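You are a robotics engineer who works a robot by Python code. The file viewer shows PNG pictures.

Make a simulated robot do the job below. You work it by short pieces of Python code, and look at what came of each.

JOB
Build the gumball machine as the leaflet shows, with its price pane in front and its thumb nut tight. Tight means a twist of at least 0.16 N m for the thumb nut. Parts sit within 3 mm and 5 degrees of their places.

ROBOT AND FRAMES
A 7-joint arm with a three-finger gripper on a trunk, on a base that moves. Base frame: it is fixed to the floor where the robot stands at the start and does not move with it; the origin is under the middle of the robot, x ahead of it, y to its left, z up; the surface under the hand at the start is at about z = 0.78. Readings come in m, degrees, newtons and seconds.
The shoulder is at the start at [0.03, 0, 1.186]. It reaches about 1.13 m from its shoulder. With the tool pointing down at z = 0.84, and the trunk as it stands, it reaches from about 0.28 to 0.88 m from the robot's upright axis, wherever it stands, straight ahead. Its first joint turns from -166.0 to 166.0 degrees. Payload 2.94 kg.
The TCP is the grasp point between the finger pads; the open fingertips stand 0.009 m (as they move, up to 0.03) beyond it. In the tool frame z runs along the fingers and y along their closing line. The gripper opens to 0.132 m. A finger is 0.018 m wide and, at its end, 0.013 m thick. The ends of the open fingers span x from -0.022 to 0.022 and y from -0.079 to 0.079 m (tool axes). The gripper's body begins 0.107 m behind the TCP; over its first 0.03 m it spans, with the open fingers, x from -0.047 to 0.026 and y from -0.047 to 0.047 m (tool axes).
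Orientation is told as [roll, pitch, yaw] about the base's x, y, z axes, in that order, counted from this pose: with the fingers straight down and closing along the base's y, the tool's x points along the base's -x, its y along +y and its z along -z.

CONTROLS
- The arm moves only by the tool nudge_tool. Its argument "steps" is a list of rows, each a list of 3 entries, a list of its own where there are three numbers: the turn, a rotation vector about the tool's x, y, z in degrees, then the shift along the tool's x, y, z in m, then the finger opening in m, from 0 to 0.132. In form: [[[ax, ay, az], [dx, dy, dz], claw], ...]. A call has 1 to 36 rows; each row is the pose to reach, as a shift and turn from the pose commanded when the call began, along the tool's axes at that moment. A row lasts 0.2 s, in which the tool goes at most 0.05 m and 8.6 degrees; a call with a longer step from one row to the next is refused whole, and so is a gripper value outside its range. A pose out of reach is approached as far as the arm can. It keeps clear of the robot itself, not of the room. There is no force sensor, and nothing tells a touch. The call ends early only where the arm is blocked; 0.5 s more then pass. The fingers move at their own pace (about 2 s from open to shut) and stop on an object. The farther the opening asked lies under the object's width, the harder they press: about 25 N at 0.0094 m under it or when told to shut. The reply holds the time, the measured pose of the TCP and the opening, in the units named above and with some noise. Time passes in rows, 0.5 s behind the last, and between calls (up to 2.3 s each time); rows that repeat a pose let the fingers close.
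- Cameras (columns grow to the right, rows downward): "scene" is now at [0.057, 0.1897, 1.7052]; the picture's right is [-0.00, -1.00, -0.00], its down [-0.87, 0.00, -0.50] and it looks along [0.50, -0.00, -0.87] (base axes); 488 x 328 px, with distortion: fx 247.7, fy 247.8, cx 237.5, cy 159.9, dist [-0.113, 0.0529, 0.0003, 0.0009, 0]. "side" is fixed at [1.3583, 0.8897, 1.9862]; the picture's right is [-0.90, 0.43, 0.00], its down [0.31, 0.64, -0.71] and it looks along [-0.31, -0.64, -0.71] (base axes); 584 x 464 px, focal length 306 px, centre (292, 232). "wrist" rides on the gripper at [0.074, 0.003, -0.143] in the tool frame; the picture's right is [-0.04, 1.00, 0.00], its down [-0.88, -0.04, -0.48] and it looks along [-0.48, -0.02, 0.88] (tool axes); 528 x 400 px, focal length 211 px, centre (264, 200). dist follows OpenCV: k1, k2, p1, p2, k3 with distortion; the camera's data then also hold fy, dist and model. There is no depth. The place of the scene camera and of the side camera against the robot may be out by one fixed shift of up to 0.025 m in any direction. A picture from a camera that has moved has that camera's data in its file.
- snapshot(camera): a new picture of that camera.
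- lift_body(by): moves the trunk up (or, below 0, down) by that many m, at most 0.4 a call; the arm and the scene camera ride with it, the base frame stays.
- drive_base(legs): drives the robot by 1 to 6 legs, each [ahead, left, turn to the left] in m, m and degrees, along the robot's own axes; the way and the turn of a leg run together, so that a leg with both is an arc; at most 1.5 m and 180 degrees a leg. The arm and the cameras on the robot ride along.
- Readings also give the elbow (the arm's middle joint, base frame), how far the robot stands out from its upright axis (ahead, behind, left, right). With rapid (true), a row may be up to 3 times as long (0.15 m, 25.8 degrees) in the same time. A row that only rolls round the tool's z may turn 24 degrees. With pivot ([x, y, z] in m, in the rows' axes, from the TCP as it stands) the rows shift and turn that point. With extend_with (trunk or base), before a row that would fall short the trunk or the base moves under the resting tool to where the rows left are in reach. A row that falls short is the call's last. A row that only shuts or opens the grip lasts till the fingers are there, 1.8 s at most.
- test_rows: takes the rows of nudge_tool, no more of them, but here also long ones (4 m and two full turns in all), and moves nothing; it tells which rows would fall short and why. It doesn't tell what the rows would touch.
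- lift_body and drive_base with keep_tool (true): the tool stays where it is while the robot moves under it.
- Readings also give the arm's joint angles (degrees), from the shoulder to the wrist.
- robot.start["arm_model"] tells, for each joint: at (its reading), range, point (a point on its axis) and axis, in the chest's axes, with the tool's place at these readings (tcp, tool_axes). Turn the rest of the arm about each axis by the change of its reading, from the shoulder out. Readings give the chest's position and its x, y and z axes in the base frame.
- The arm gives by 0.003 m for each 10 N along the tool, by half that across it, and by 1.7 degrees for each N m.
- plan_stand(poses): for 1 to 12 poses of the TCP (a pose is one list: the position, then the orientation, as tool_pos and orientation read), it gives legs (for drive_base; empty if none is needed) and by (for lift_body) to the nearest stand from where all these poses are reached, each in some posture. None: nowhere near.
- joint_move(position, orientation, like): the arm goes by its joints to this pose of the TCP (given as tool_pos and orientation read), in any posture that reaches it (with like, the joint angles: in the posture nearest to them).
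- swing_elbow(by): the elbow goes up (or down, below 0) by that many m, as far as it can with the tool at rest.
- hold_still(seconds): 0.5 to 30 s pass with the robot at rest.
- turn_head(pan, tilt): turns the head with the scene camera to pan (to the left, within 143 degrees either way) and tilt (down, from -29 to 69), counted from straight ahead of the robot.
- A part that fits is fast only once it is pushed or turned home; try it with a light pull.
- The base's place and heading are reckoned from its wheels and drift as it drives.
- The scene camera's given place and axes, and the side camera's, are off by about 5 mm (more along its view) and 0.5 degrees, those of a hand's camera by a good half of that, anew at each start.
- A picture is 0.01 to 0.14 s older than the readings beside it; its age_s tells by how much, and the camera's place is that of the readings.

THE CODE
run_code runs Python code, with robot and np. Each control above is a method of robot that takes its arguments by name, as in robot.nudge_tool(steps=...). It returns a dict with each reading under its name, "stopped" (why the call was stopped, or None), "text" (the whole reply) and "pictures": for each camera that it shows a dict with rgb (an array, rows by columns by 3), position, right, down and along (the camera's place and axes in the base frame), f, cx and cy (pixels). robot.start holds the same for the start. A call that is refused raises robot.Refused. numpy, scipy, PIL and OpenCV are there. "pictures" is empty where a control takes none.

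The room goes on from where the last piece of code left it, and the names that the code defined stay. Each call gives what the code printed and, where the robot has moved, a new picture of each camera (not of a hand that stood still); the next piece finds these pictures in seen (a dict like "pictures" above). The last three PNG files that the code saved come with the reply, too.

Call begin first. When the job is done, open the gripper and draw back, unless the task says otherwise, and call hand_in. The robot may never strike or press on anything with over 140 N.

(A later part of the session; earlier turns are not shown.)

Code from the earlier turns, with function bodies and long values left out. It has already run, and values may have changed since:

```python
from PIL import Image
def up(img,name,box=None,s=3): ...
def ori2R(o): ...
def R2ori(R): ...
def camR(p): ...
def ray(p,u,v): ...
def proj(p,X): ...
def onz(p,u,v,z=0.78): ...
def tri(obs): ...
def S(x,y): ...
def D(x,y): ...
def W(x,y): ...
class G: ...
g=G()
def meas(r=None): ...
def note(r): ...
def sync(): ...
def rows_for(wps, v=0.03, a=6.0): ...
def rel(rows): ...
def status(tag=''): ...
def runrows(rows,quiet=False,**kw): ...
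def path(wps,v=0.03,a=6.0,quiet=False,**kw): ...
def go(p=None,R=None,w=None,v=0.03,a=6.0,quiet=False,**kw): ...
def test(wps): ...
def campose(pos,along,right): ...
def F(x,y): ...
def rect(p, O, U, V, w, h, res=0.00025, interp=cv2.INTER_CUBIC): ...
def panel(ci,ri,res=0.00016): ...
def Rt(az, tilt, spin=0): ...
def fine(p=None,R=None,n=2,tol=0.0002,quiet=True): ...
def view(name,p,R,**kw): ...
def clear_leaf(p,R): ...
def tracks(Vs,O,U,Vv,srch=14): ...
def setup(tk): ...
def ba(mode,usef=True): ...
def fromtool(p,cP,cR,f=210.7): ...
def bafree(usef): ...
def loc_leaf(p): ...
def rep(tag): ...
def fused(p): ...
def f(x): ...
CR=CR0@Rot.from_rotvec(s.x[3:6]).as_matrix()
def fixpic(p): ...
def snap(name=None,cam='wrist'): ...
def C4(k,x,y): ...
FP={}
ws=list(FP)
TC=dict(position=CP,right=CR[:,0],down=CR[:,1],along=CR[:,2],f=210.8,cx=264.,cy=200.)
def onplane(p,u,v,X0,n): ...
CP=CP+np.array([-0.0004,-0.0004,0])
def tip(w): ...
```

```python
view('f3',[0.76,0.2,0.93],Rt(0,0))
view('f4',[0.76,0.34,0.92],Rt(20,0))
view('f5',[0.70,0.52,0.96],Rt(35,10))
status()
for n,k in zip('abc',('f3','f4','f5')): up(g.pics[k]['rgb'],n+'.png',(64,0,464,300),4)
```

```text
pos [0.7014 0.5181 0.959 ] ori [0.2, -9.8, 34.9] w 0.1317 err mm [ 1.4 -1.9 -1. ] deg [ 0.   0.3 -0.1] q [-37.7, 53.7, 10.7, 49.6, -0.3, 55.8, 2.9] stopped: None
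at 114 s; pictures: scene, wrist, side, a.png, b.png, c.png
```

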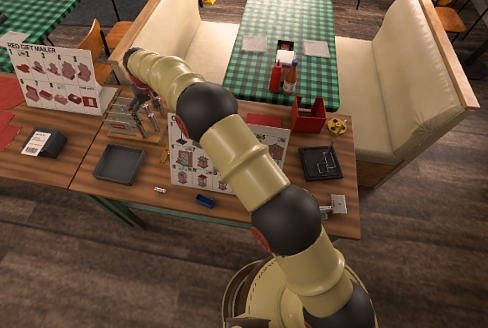

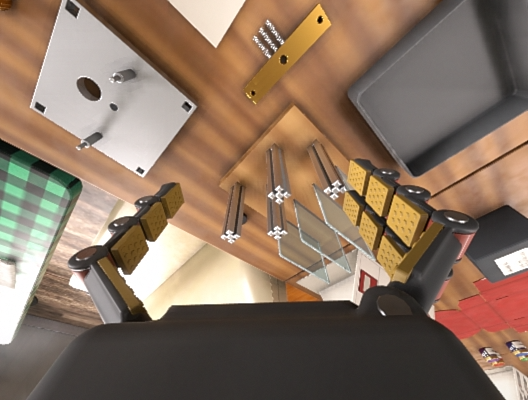

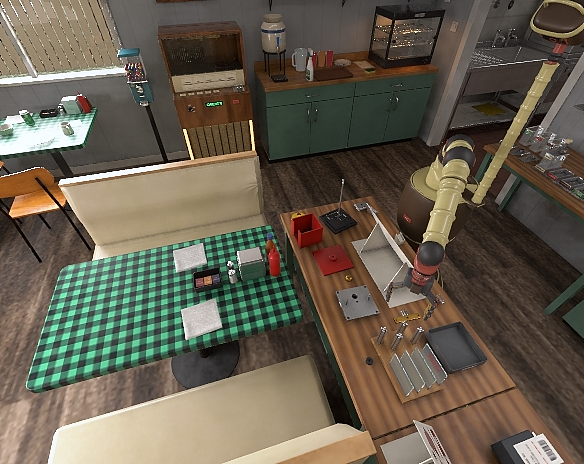

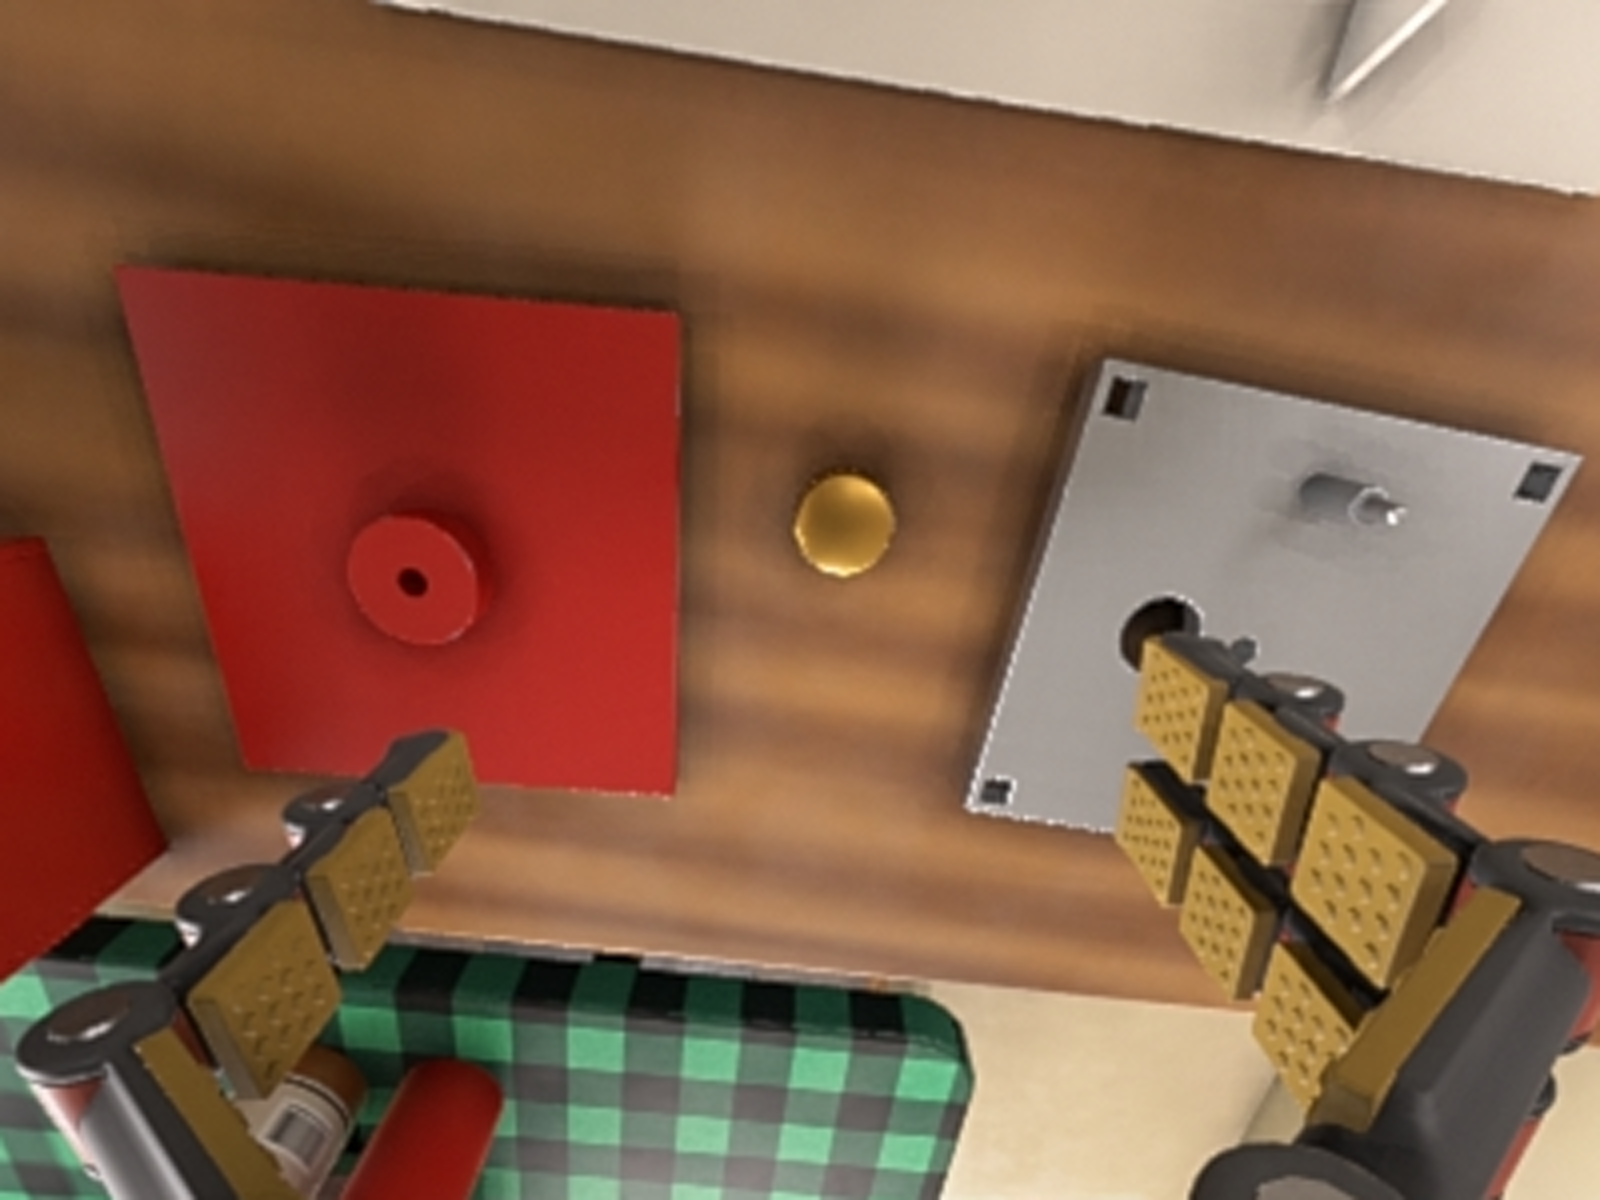

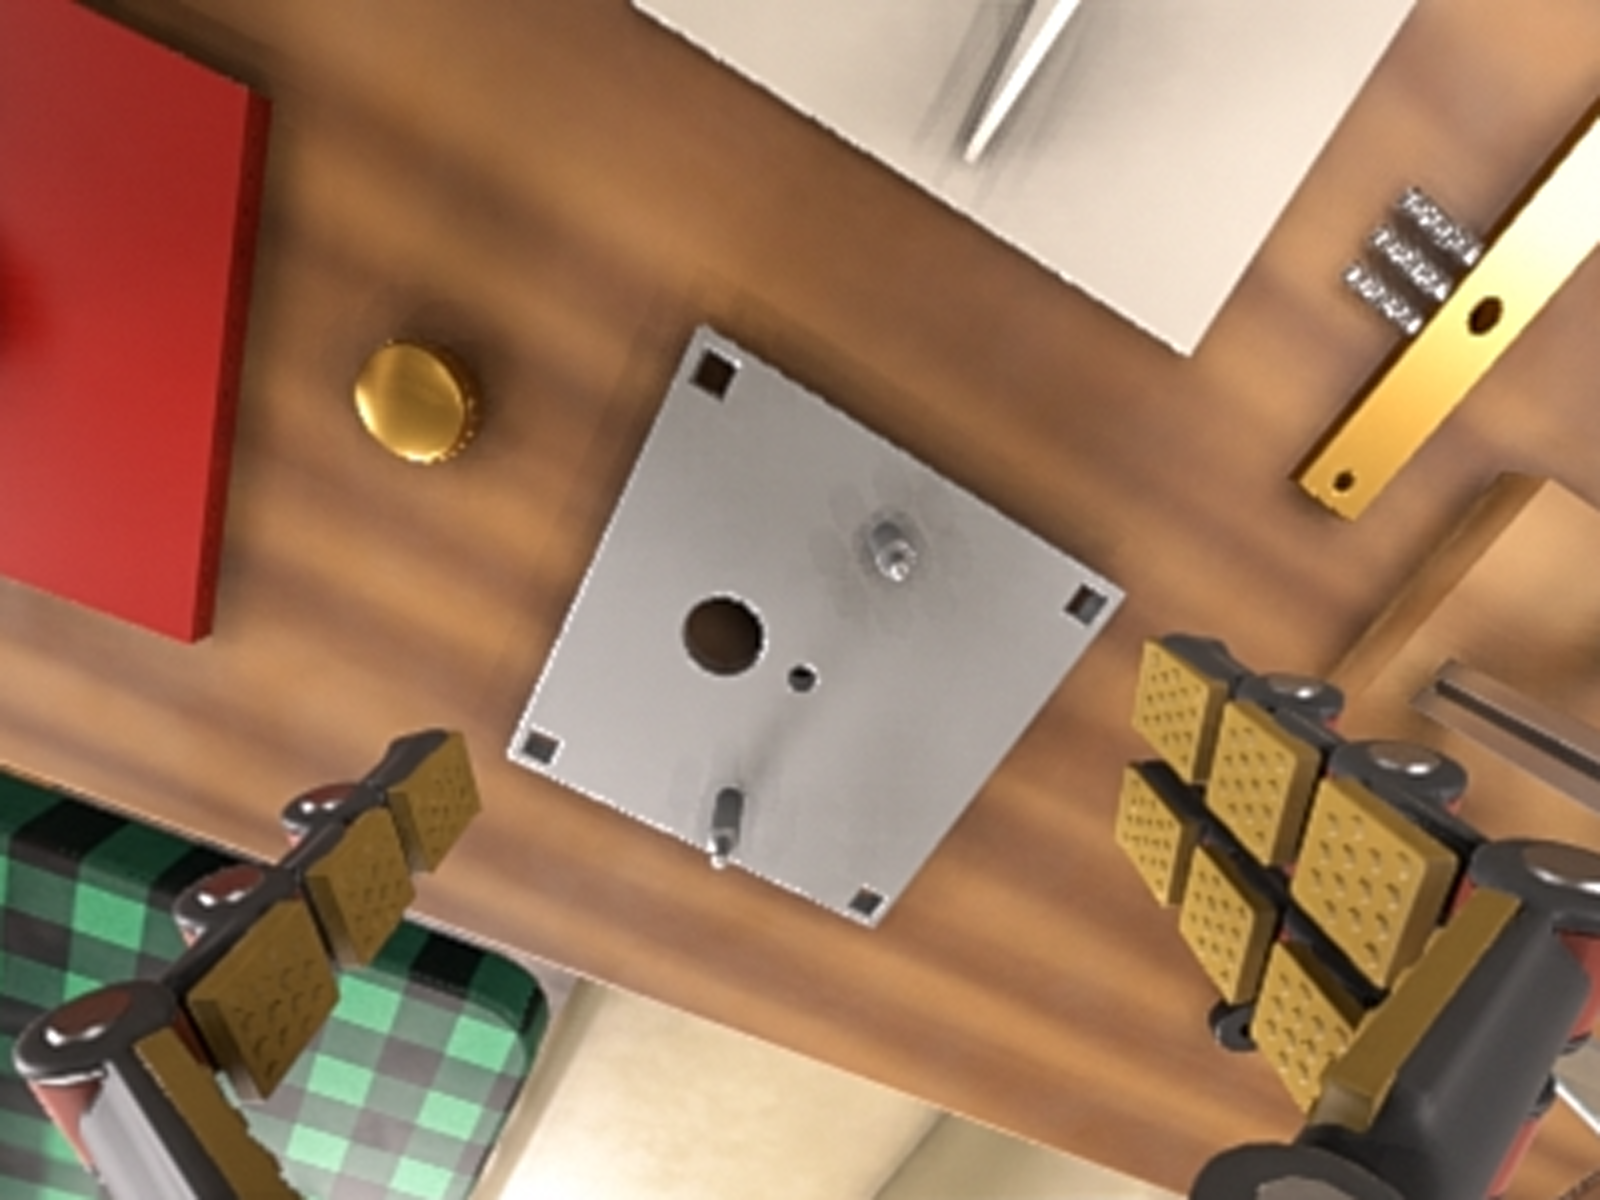

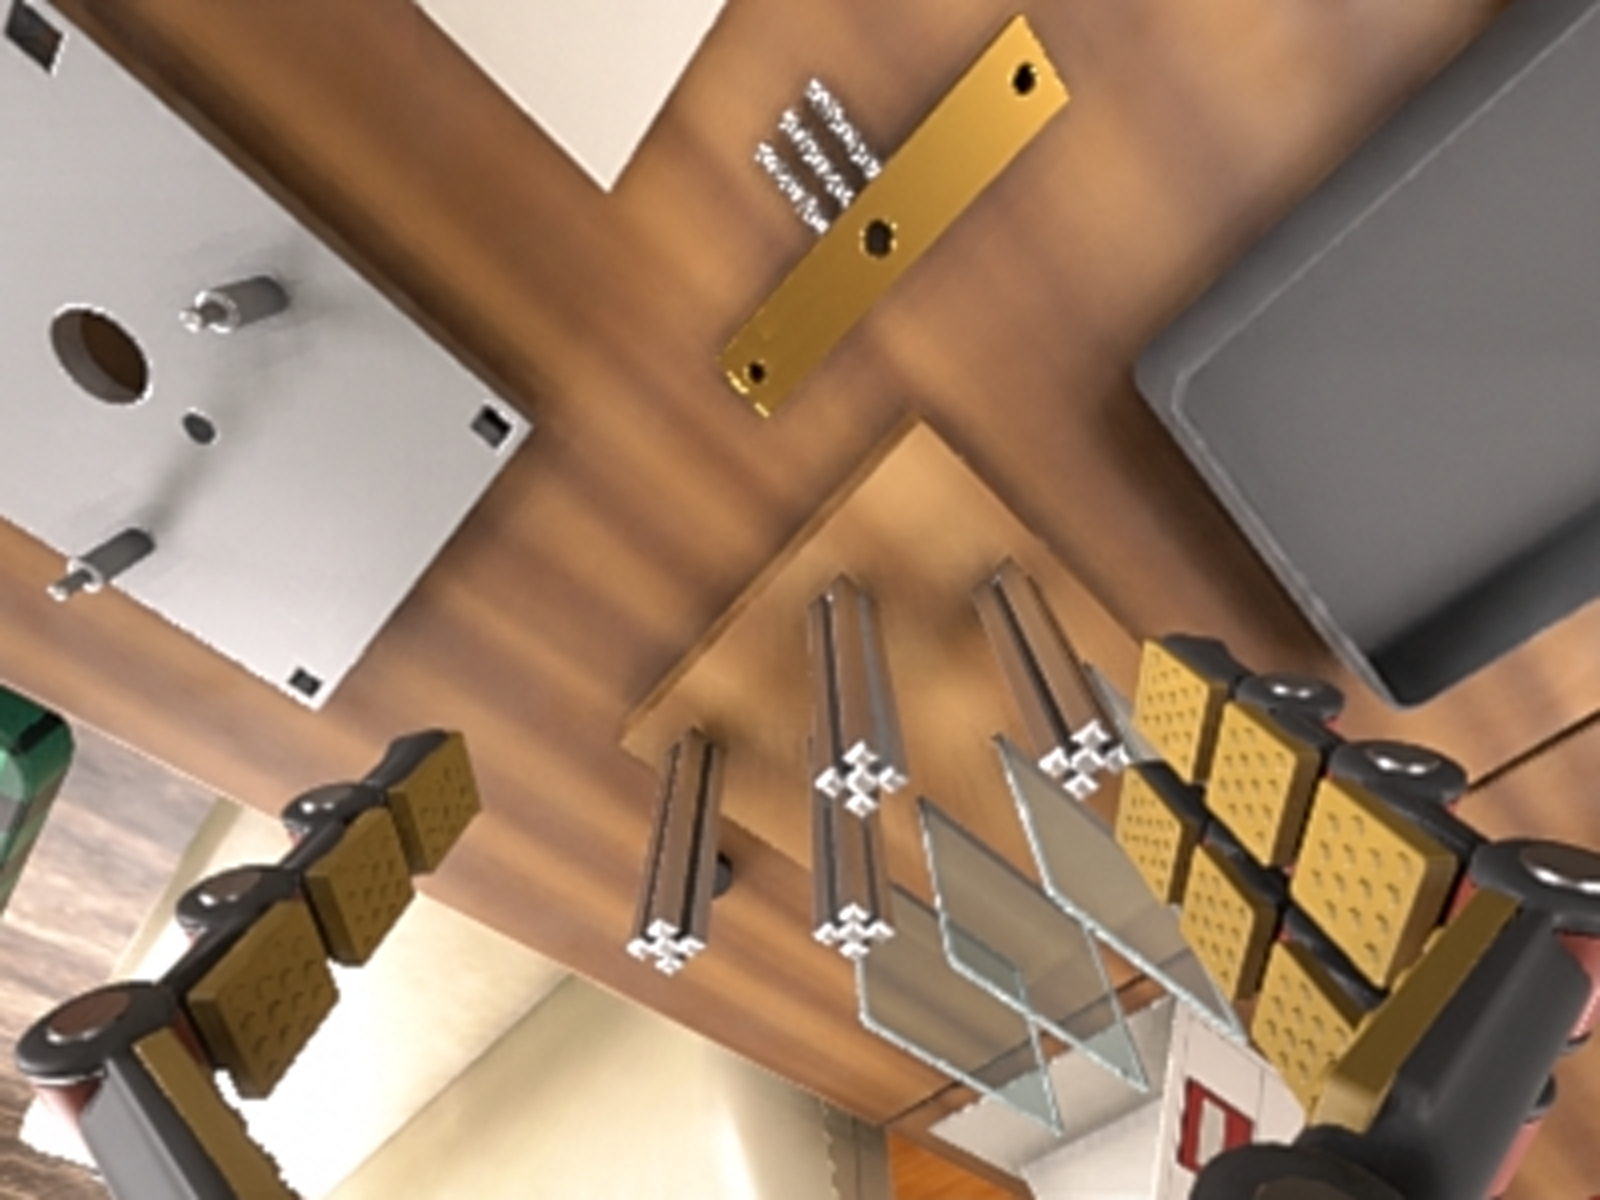

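```python
def T(n,*obs):
    X,e=tri([C4(*o) for o in obs]);print(n,(X*1000).round(1),e);return X
a=T('body top NR',('f0',1320,465),('f1',654,302),('f2',120,505))
b=T('body top NL',('f1',1173,314),('f2',587,514))
c=T('body top FL',('f1',1082,776),('f2',622,894))
d=T('window L',('f1',980,774),('f2',530,890))
print(np.linalg.norm(a-b),np.linalg.norm(b-c))
for xy in [(678,772),(780,773),(676,325),(1150,333)]: print(onz(*C4('f1',*xy),b[2])*1000)
T('wheel hub',('f0',894,566),('f1',448,449),('f2',83,580))
T('wheel hole',('f0',816,526),('f1',383,413))
l1=T('lid1',('f1',1307,27),('f2',811,213),('f3',117,266));l2=T('lid2',('f2',1286,258),('f3',680,315),('f4',249,90));l3=T('lid3',('f1',1160,564),('f2',780,675),('f3',245,768));print(np.linalg.norm(l1-l2),np.linalg.norm(l1-l3))
T('lid hub',('f1',1485,349),('f2',1015,495),('f3',411,582))
T('nut',('f2',1390,444),('f3',845,524),('f4',411,403))
d1=T('deck1',('f3',1106,358),('f4',704,326));d2=T('deck2',('f3',1582,457),('f4',1125,594),('f5',531,427));d3=T('deck3',('f2',1430,712),('f3',970,808),('f4',507,756));d4=T('deck4',('f4',873,929),('f5',316,710))
print([np.linalg.norm(x-y) for x,y in((d1,d2),(d1,d3),(d4,d2),(d4,d3))])
T('deck hole',('f4',802,678),('f5',198,428));T('deck big',('f4',724,635),('f5',100,355));T('pin1',('f3',1396,514),('f4',899,568),('f5',190,318));T('pin2',('f4',718,861),('f5',58,592));T('sq',('f3',1542,483),('f4',1087,605),('f5',491,426))
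T('bar c',('f4',1486,316),('f5',877,238),('s3',908,1120));T('bar e',('f4',1344,481),('f5',756,372));T('bar e2',('f5',1024,78),('s3',920,1031))
T('base c1',('f0',1033,173),('f1',521,56),('f2',88,238))
T('leaf corner',('f4',1188,355),('f5',609,192))
```

```text
body top NR [ 728.3 -182.4  887.9] [[0.3, -0.0], [-0.5, 0.1], [0.3, -0.1]]
body top NL [736.  -56.6 887.8] [[0.0, 0.0], [-0.0, -0.0]]
body top FL [860.3 -64.4 889.4] [[-0.0, -0.1], [0.0, 0.1]]
window L [858.6 -96.  888.2] [[-0.1, -0.4], [0.1, 0.3]]
0.12609556909900205 0.1245676355540315
[ 854.6822 -190.2331  887.8143]
[ 856.3538 -158.3608  887.8143]
[ 733.2404 -177.2007  887.8143]
[739.7924 -61.4972 887.8143]
wheel hub [ 765.6 -271.3  807.4] [[0.1, -0.3], [-0.2, -0.1], [0.2, 0.4]]
wheel hole [ 754.4 -296.9  793.5] [[0.0, -0.1], [-0.0, 0.1]]
lid1 [661.    7.8 791.6] [[0.2, -0.9], [-0.1, 0.6], [0.3, 0.2]]
lid2 [679.3 166.3 791.7] [[0.1, -0.2], [-0.1, -0.3], [0.1, 0.6]]
lid3 [818.9 -11.1 793.5] [[0.2, -0.4], [-0.3, 0.1], [0.3, 0.2]]
0.1594904416465185 0.15900442914465532
lid hub [748.9  77.  810.5] [[0.4, -0.6], [-0.3, 0.4], [0.3, 0.2]]
nut [739.  213.6 797.7] [[-0.3, 0.4], [0.5, -0.1], [-0.3, -0.4]]
deck1 [695.6 290.1 795.5] [[0.0, -0.1], [-0.0, 0.1]]
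deck2 [727.9 435.1 801.4] [[0.6, -0.2], [-0.6, -0.4], [0.2, 0.4]]
deck3 [841.9 257.2 802.3] [[0.0, -0.3], [-0.1, 0.4], [0.1, -0.0]]
deck4 [873.  402.5 804.1] [[-0.0, -0.4], [-0.1, 0.4]]
[np.float64(0.1486946466252525), np.float64(0.15010351332401922), np.float64(0.14876308330242272), np.float64(0.14864784435852235)]
deck hole [783.5 346.1 804.2] [[-0.0, -0.3], [0.0, 0.4]]
deck big [776.8 317.8 804.2] [[-0.1, -0.5], [0.1, 0.5]]
pin1 [733.8 356.5 842.9] [[0.6, -0.4], [-0.7, -0.2], [0.4, 0.6]]
pin2 [835.  334.3 844.1] [[-0.0, -0.3], [-0.0, 0.3]]
sq [734.3 424.5 803. ] [[0.6, -0.5], [-0.7, -0.4], [0.2, 0.8]]
bar c [626.9 501.2 789.9] [[-0.7, -0.8], [0.4, 0.5], [0.2, 0.3]]
bar e [677.4 488.7 791.3] [[0.0, -0.5], [-0.1, 0.5]]
bar e2 [575.9 512.8 790. ] [[-0.1, -0.1], [0.1, 0.0]]
base c1 [ 658.3 -230.2  792.7] [[0.8, -0.6], [-1.7, -0.5], [1.5, 0.8]]
leaf corner [660.2 428.2 783.9] [[0.0, -0.3], [-0.0, 0.4]]
at 114 s; pictures: none, as the robot has not moved
```

```python
path([([0.68,0.5,1.12],None),([0.42,0.42,1.12],Rt(0,0)),([0.38,0.33,0.95],Rt(-15,0))],v=0.04)
view('k0',[0.40,0.32,0.87],Rt(-25,0))
view('k1',[0.37,0.23,0.88],Rt(-60,0))
view('k2',[0.36,0.14,0.87],Rt(-85,20))
status()
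for n,k in zip('abc',('k0','k1','k2')): up(g.pics[k]['rgb'],n+'.png',(64,0,464,300),4)
```

```text
 pos [0.3792 0.3286 0.9489] ori [-0.1, 0.0, -15.1] w 0.1317 err mm [-0.8 -1.4 -1.1] deg [-0.1  0.  -0.1] q [-43.2, 8.6, 31.9, 105.6, -0.1, 33.9, 58.2] stopped: None
 pos [0.3593 0.1402 0.8692] ori [0.0, -20.3, -84.8] w 0.1317 err mm [-0.7  0.2 -0.8] deg [-0.3 -0.   0.2] q [-35.6, 5.0, 47.5, 109.1, -32.9, 33.2, 150.6] stopped: None
at 124 s; pictures: scene, wrist, side, a.png, b.png, c.png
```

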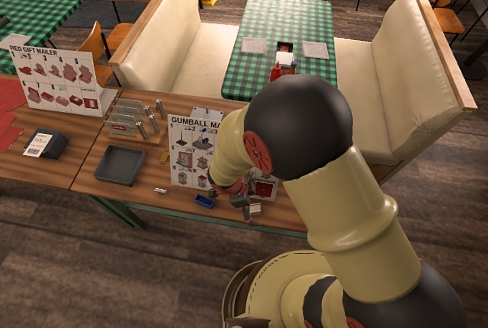

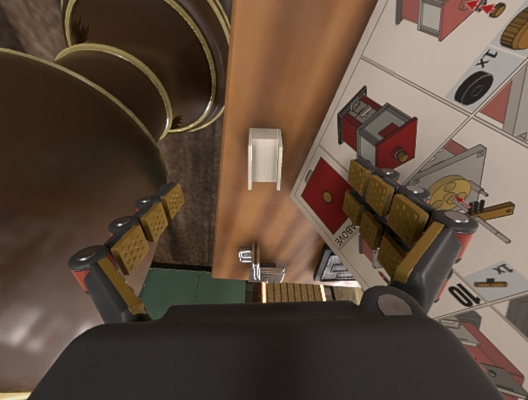

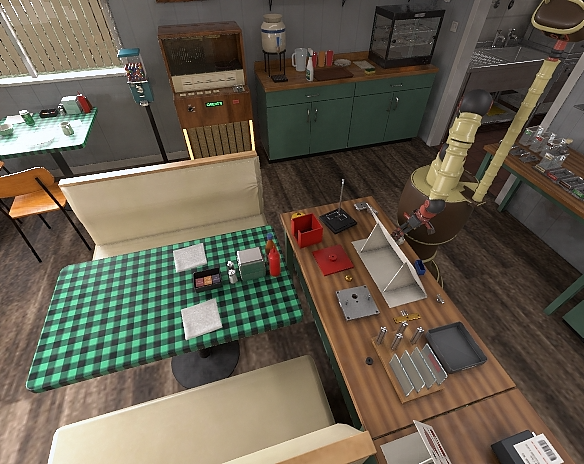

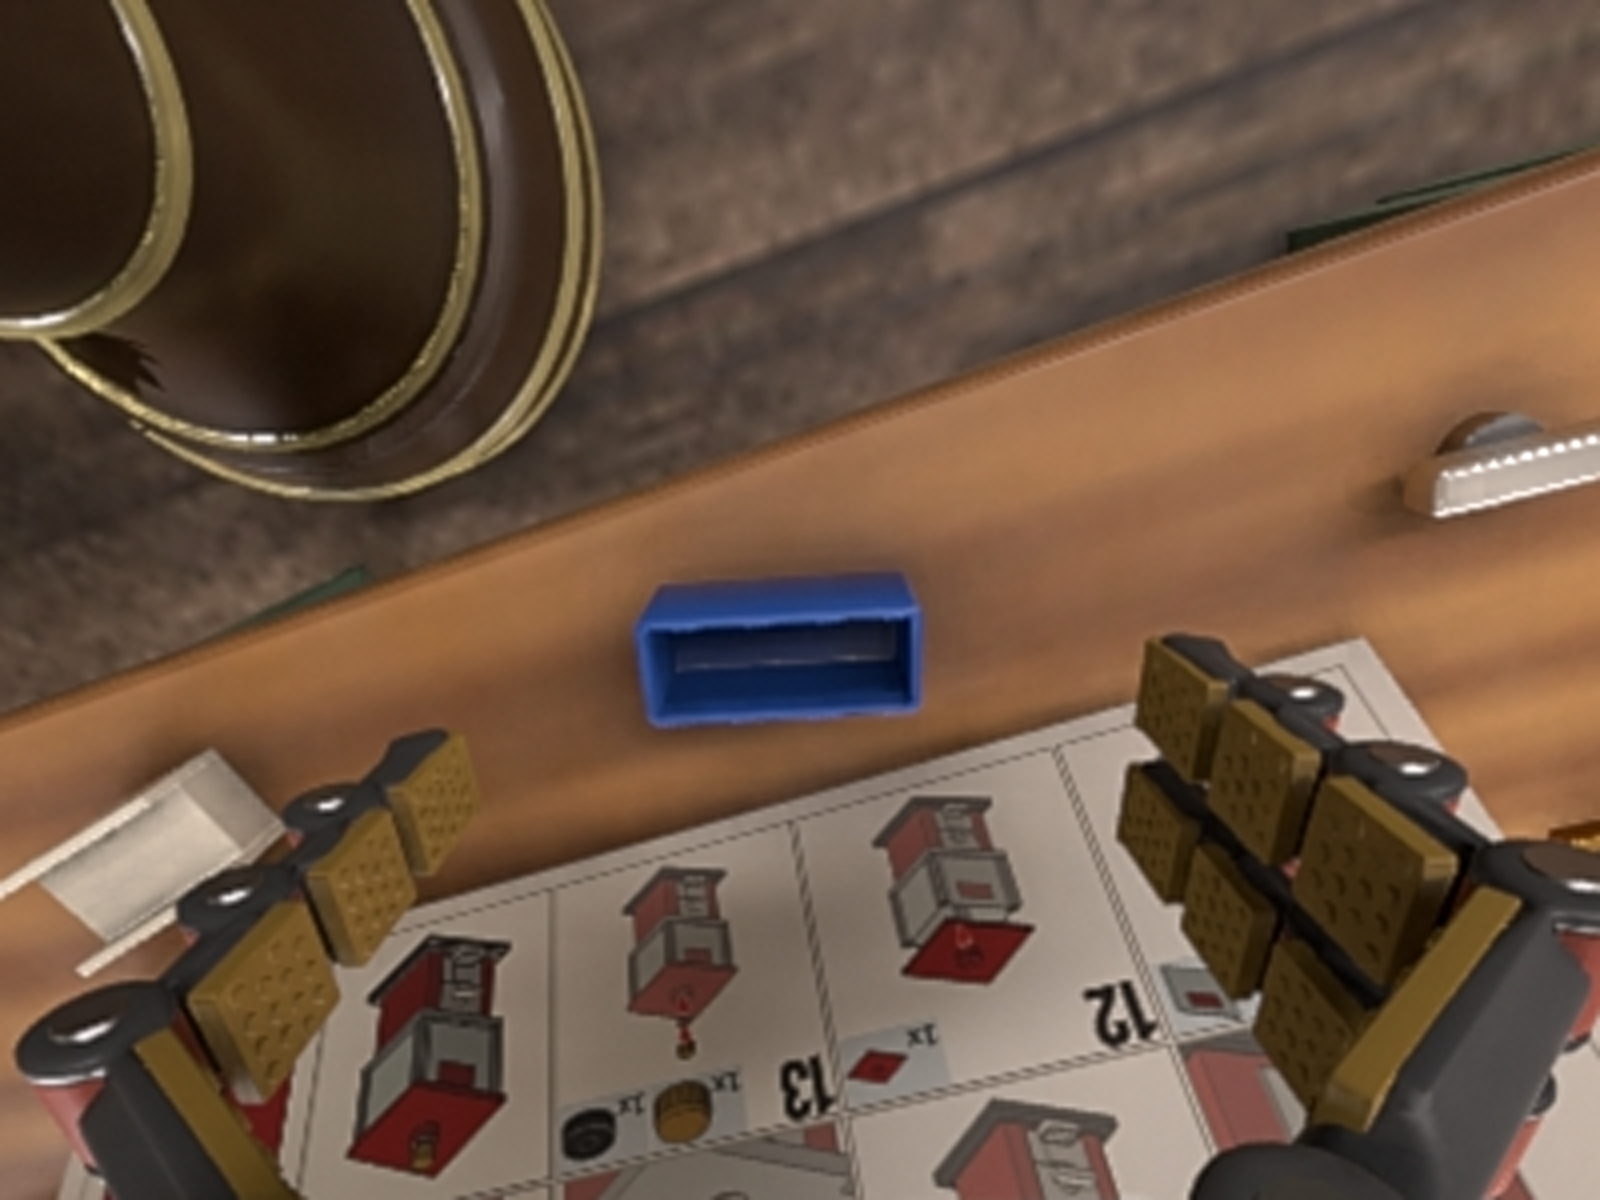

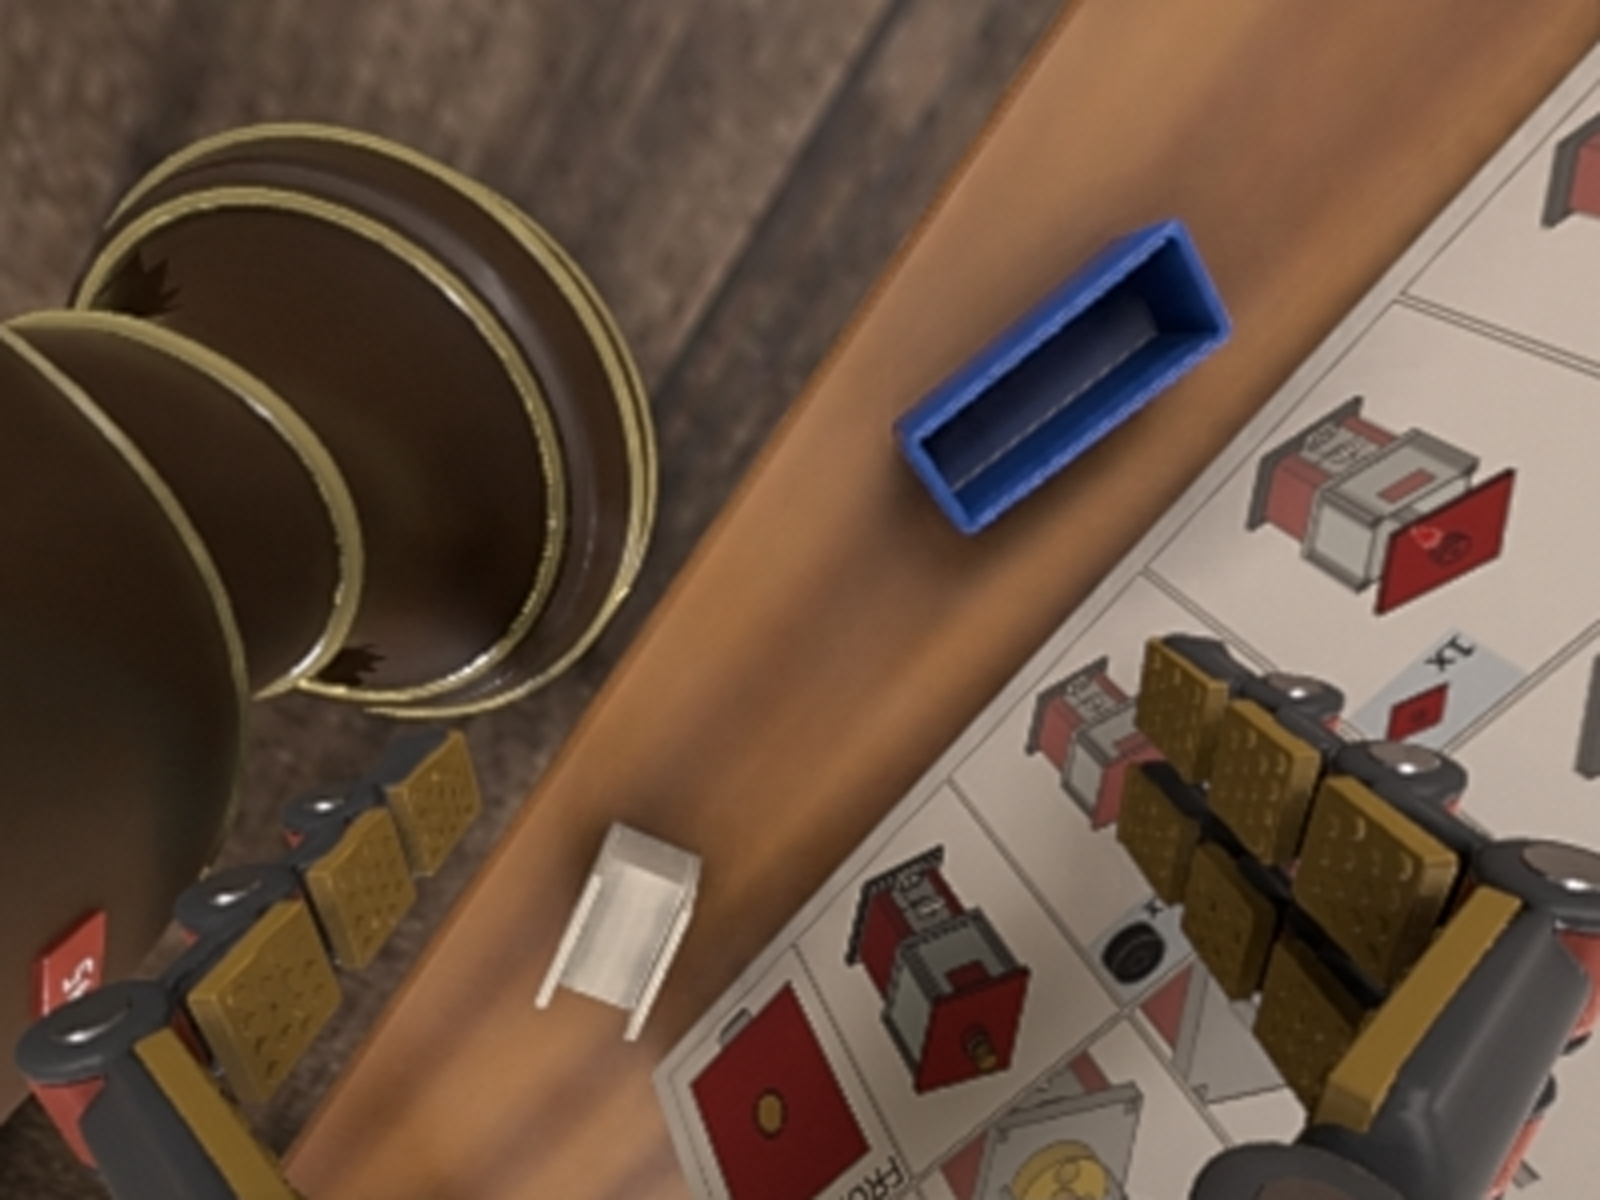

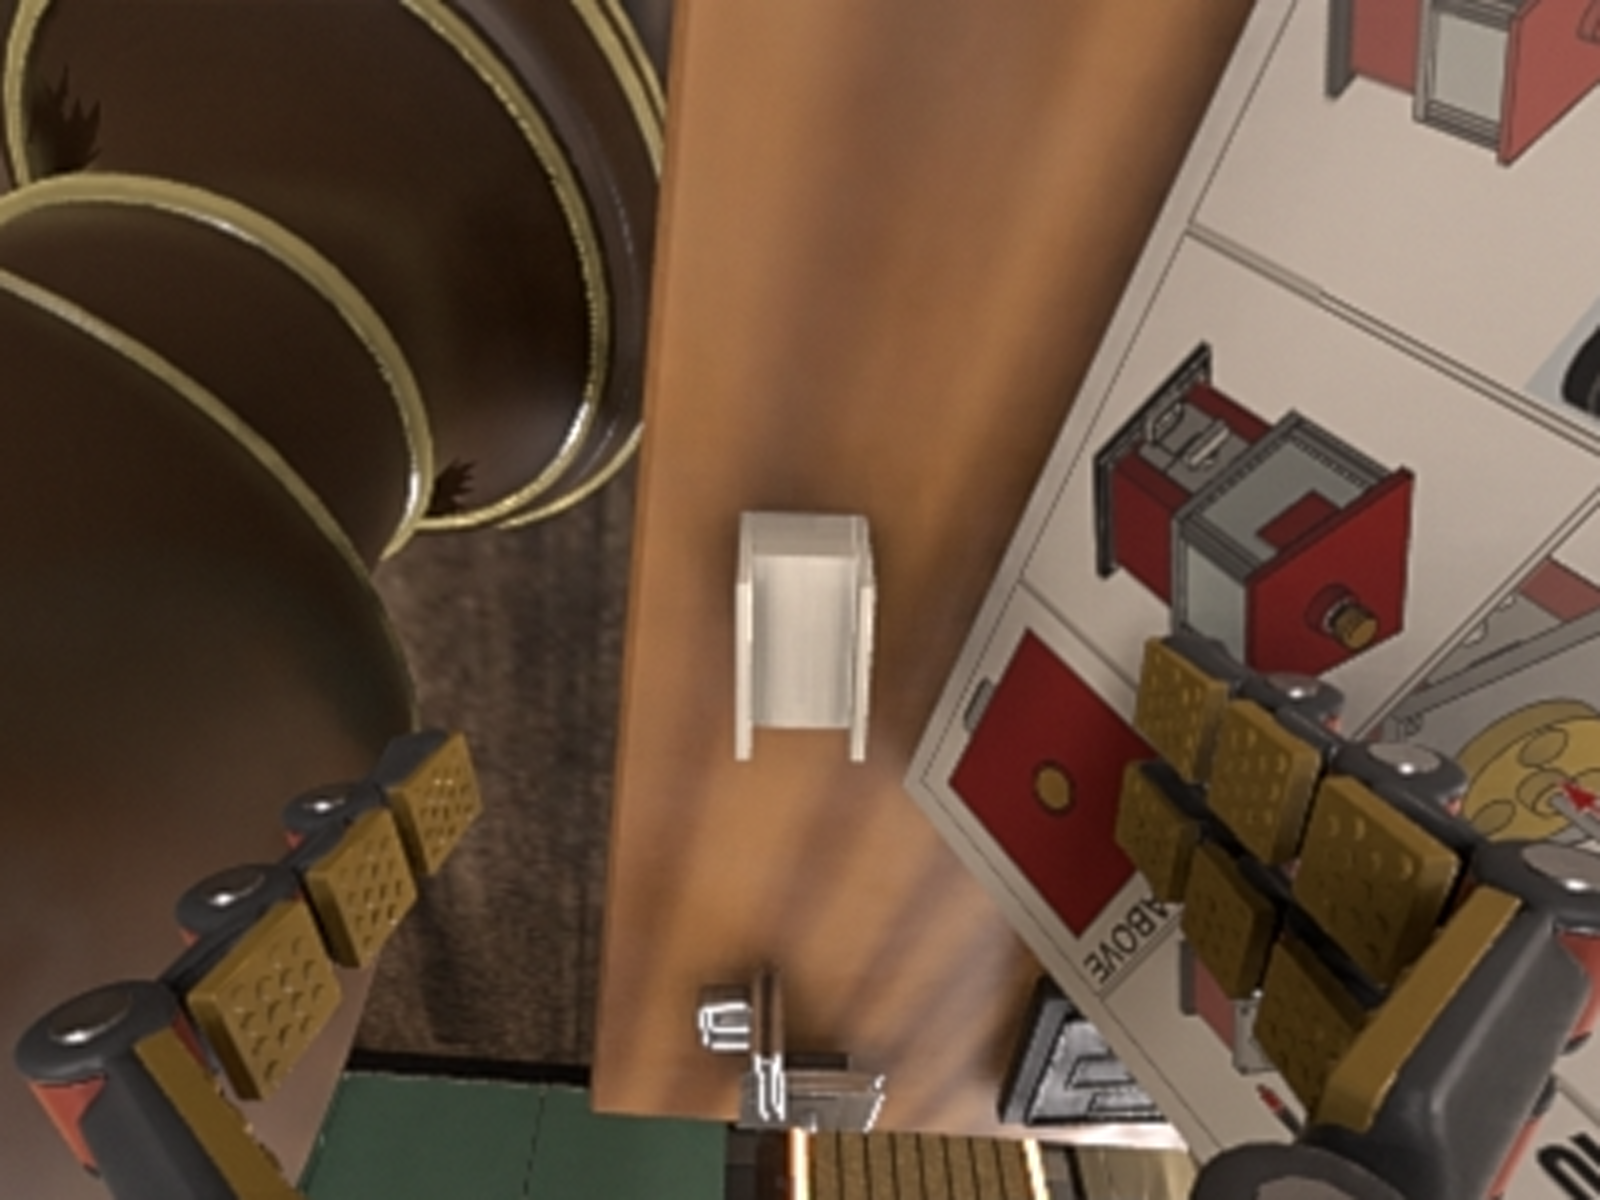

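```python
r1=T('ramp bf1',('k2',741,512),('k1',614,823),('s2',361,607),('k0',215,748));r2=T('ramp bf2',('k2',868,516),('k1',701,857),('s2',395,688))
r3=T('ramp tb1',('k2',736,759),('k1',535,1006),('s2',163,680),('s1',711,597));r4=T('ramp tb2',('k2',864,760),('k1',635,1041),('s2',216,772),('s1',738,698))
T('ramp tf2',('k2',875,586),('s1',857,652))
print(np.linalg.norm(r1-r2),np.linalg.norm(r3-r4),(r1+r2-r3-r4)/2)
x1=T('box t1',('k0',634,622),('k1',897,443),('s2',768,612));x2=T('box t2',('k0',925,606),('k1',1179,216),('s2',984,654));x3=T('box t3',('k0',921,713),('k1',1236,332),('s2',958,733));x4=T('box t4',('k0',648,729),('k1',967,538),('s2',757,691))
print([np.linalg.norm(a-b) for a,b in((x1,x2),(x2,x3),(x3,x4),(x4,x1))])
g.pics['fp']=FP[0.1]
B={}
for n,o in dict(FL=[('b0',730,930),('b1',1112,960),('b2',1096,692)],FR=[('b1',641,964),('b2',512,694)],rFL=[('b0',563,1003),('b1',931,1035),('b2',869,786)],rFR=[('b0',450,1004),('b1',818,1035),('b2',737,787)],rBL=[('b0',576,1096),('b1',926,1125),('b2',863,901)],rBR=[('b1',820,1125),('b2',744,901)],cFL=[('b1',811,1074),('b2',730,839)],cFR=[('b0',360,1043),('b1',716,1074),('b2',617,839)],cBL=[('b0',490,1185),('b2',742,1001),('f2',189,62)],cBR=[('b2',642,1001),('f2',82,82)],oFL=[('b1',1077,1000),('b2',1050,745)],oFR=[('b1',676,1002),('b2',557,747)]).items(): B[n]=T(n,*o)
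def rectm(p,c,yaw,z,half,res=0.0002):
    U=np.array([np.sin(np.radians(yaw)),-np.cos(np.radians(yaw)),0]);Vv=np.array([np.cos(np.radians(yaw)),np.sin(np.radians(yaw)),0])
    return rect(p,np.array([c[0],c[1],z])-U*half-Vv*half,U,Vv,2*half,2*half,res)[0]
def gam(im,ga=0.6): return (255*(im/255.)**ga).astype(np.uint8)
Image.fromarray(gam(np.hstack([rectm(g.pics[k],(0.573,-0.16),5.5,0.793,0.09) for k in('b2','fp')]))).save('a.png')
```

```text
ramp bf1 [346.4 145.  783.3] [[0.7, -0.1], [-0.1, -0.3], [-0.1, 0.0], [-0.5, -0.2]]
ramp bf2 [379.7 138.6 772.4] [[0.0, 0.2], [-0.0, 0.3], [0.3, -0.2]]
ramp tb1 [346.7 104.8 832.4] [[0.9, 0.3], [-0.3, 0.2], [0.3, -0.5], [0.1, -0.3]]
ramp tb2 [378.7 105.  832.1] [[0.5, 0.5], [-0.4, 0.4], [0.9, -0.5], [-0.1, -0.0]]
ramp tf2 [378.3 143.3 811.5] [[0.2, 0.1], [0.0, -0.2]]
0.03558373402396816 0.03199383626234924 [ 0.0003  0.0369 -0.0544]
box t1 [367.1 288.8 815. ] [[-0.6, 0.0], [0.4, 1.2], [0.8, -0.7]]
box t2 [396.  353.4 813.9] [[-0.3, -0.6], [-0.5, 0.5], [0.4, 0.5]]
box t3 [418.9 341.5 819.5] [[-0.3, -0.3], [-0.1, 0.5], [0.4, 0.1]]
box t4 [390.9 279.2 820.3] [[-0.1, -0.2], [0.0, 0.2], [0.1, 0.1]]
[np.float64(0.07075991449795827), np.float64(0.026361377782629633), np.float64(0.06826455576788427), np.float64(0.026226744444878308)]
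FL [486.3 -87.  792.2] [[0.0, 0.1], [0.3, -0.0], [-0.4, -0.1]]
FR [ 500.1 -244.2  795.6] [[0.1, -0.1], [-0.1, 0.1]]
rFL [ 519.4 -144.4  798.7] [[-0.0, 0.1], [-0.2, -0.1], [0.2, -0.0]]
rFR [ 520.6 -182.9  801.8] [[0.2, -0.0], [0.3, 0.3], [-0.5, -0.3]]
rBL [ 561.  -140.   802.6] [[0.1, -0.2], [-0.4, 0.8], [0.4, -0.5]]
rBR [ 572.2 -177.3  795.3] [[-0.3, 0.3], [0.3, -0.3]]
cFL [ 546.5 -183.3  794.7] [[-0.2, 0.2], [0.2, -0.2]]
cFR [ 542.  -216.9  802.6] [[0.2, 0.1], [0.0, 0.5], [-0.3, -0.7]]
cBL [ 616.5 -176.   801.9] [[0.5, -0.2], [-0.3, 0.2], [-0.3, -0.1]]
cBR [ 619.8 -210.5  801.3] [[0.3, -0.1], [-0.4, 0.1]]
oFL [505.4 -94.  791.5] [[0.2, -0.0], [-0.3, 0.0]]
oFR [ 514.3 -232.5  797.8] [[-0.3, 0.3], [0.3, -0.3]]
at 124 s; pictures: a.png
```

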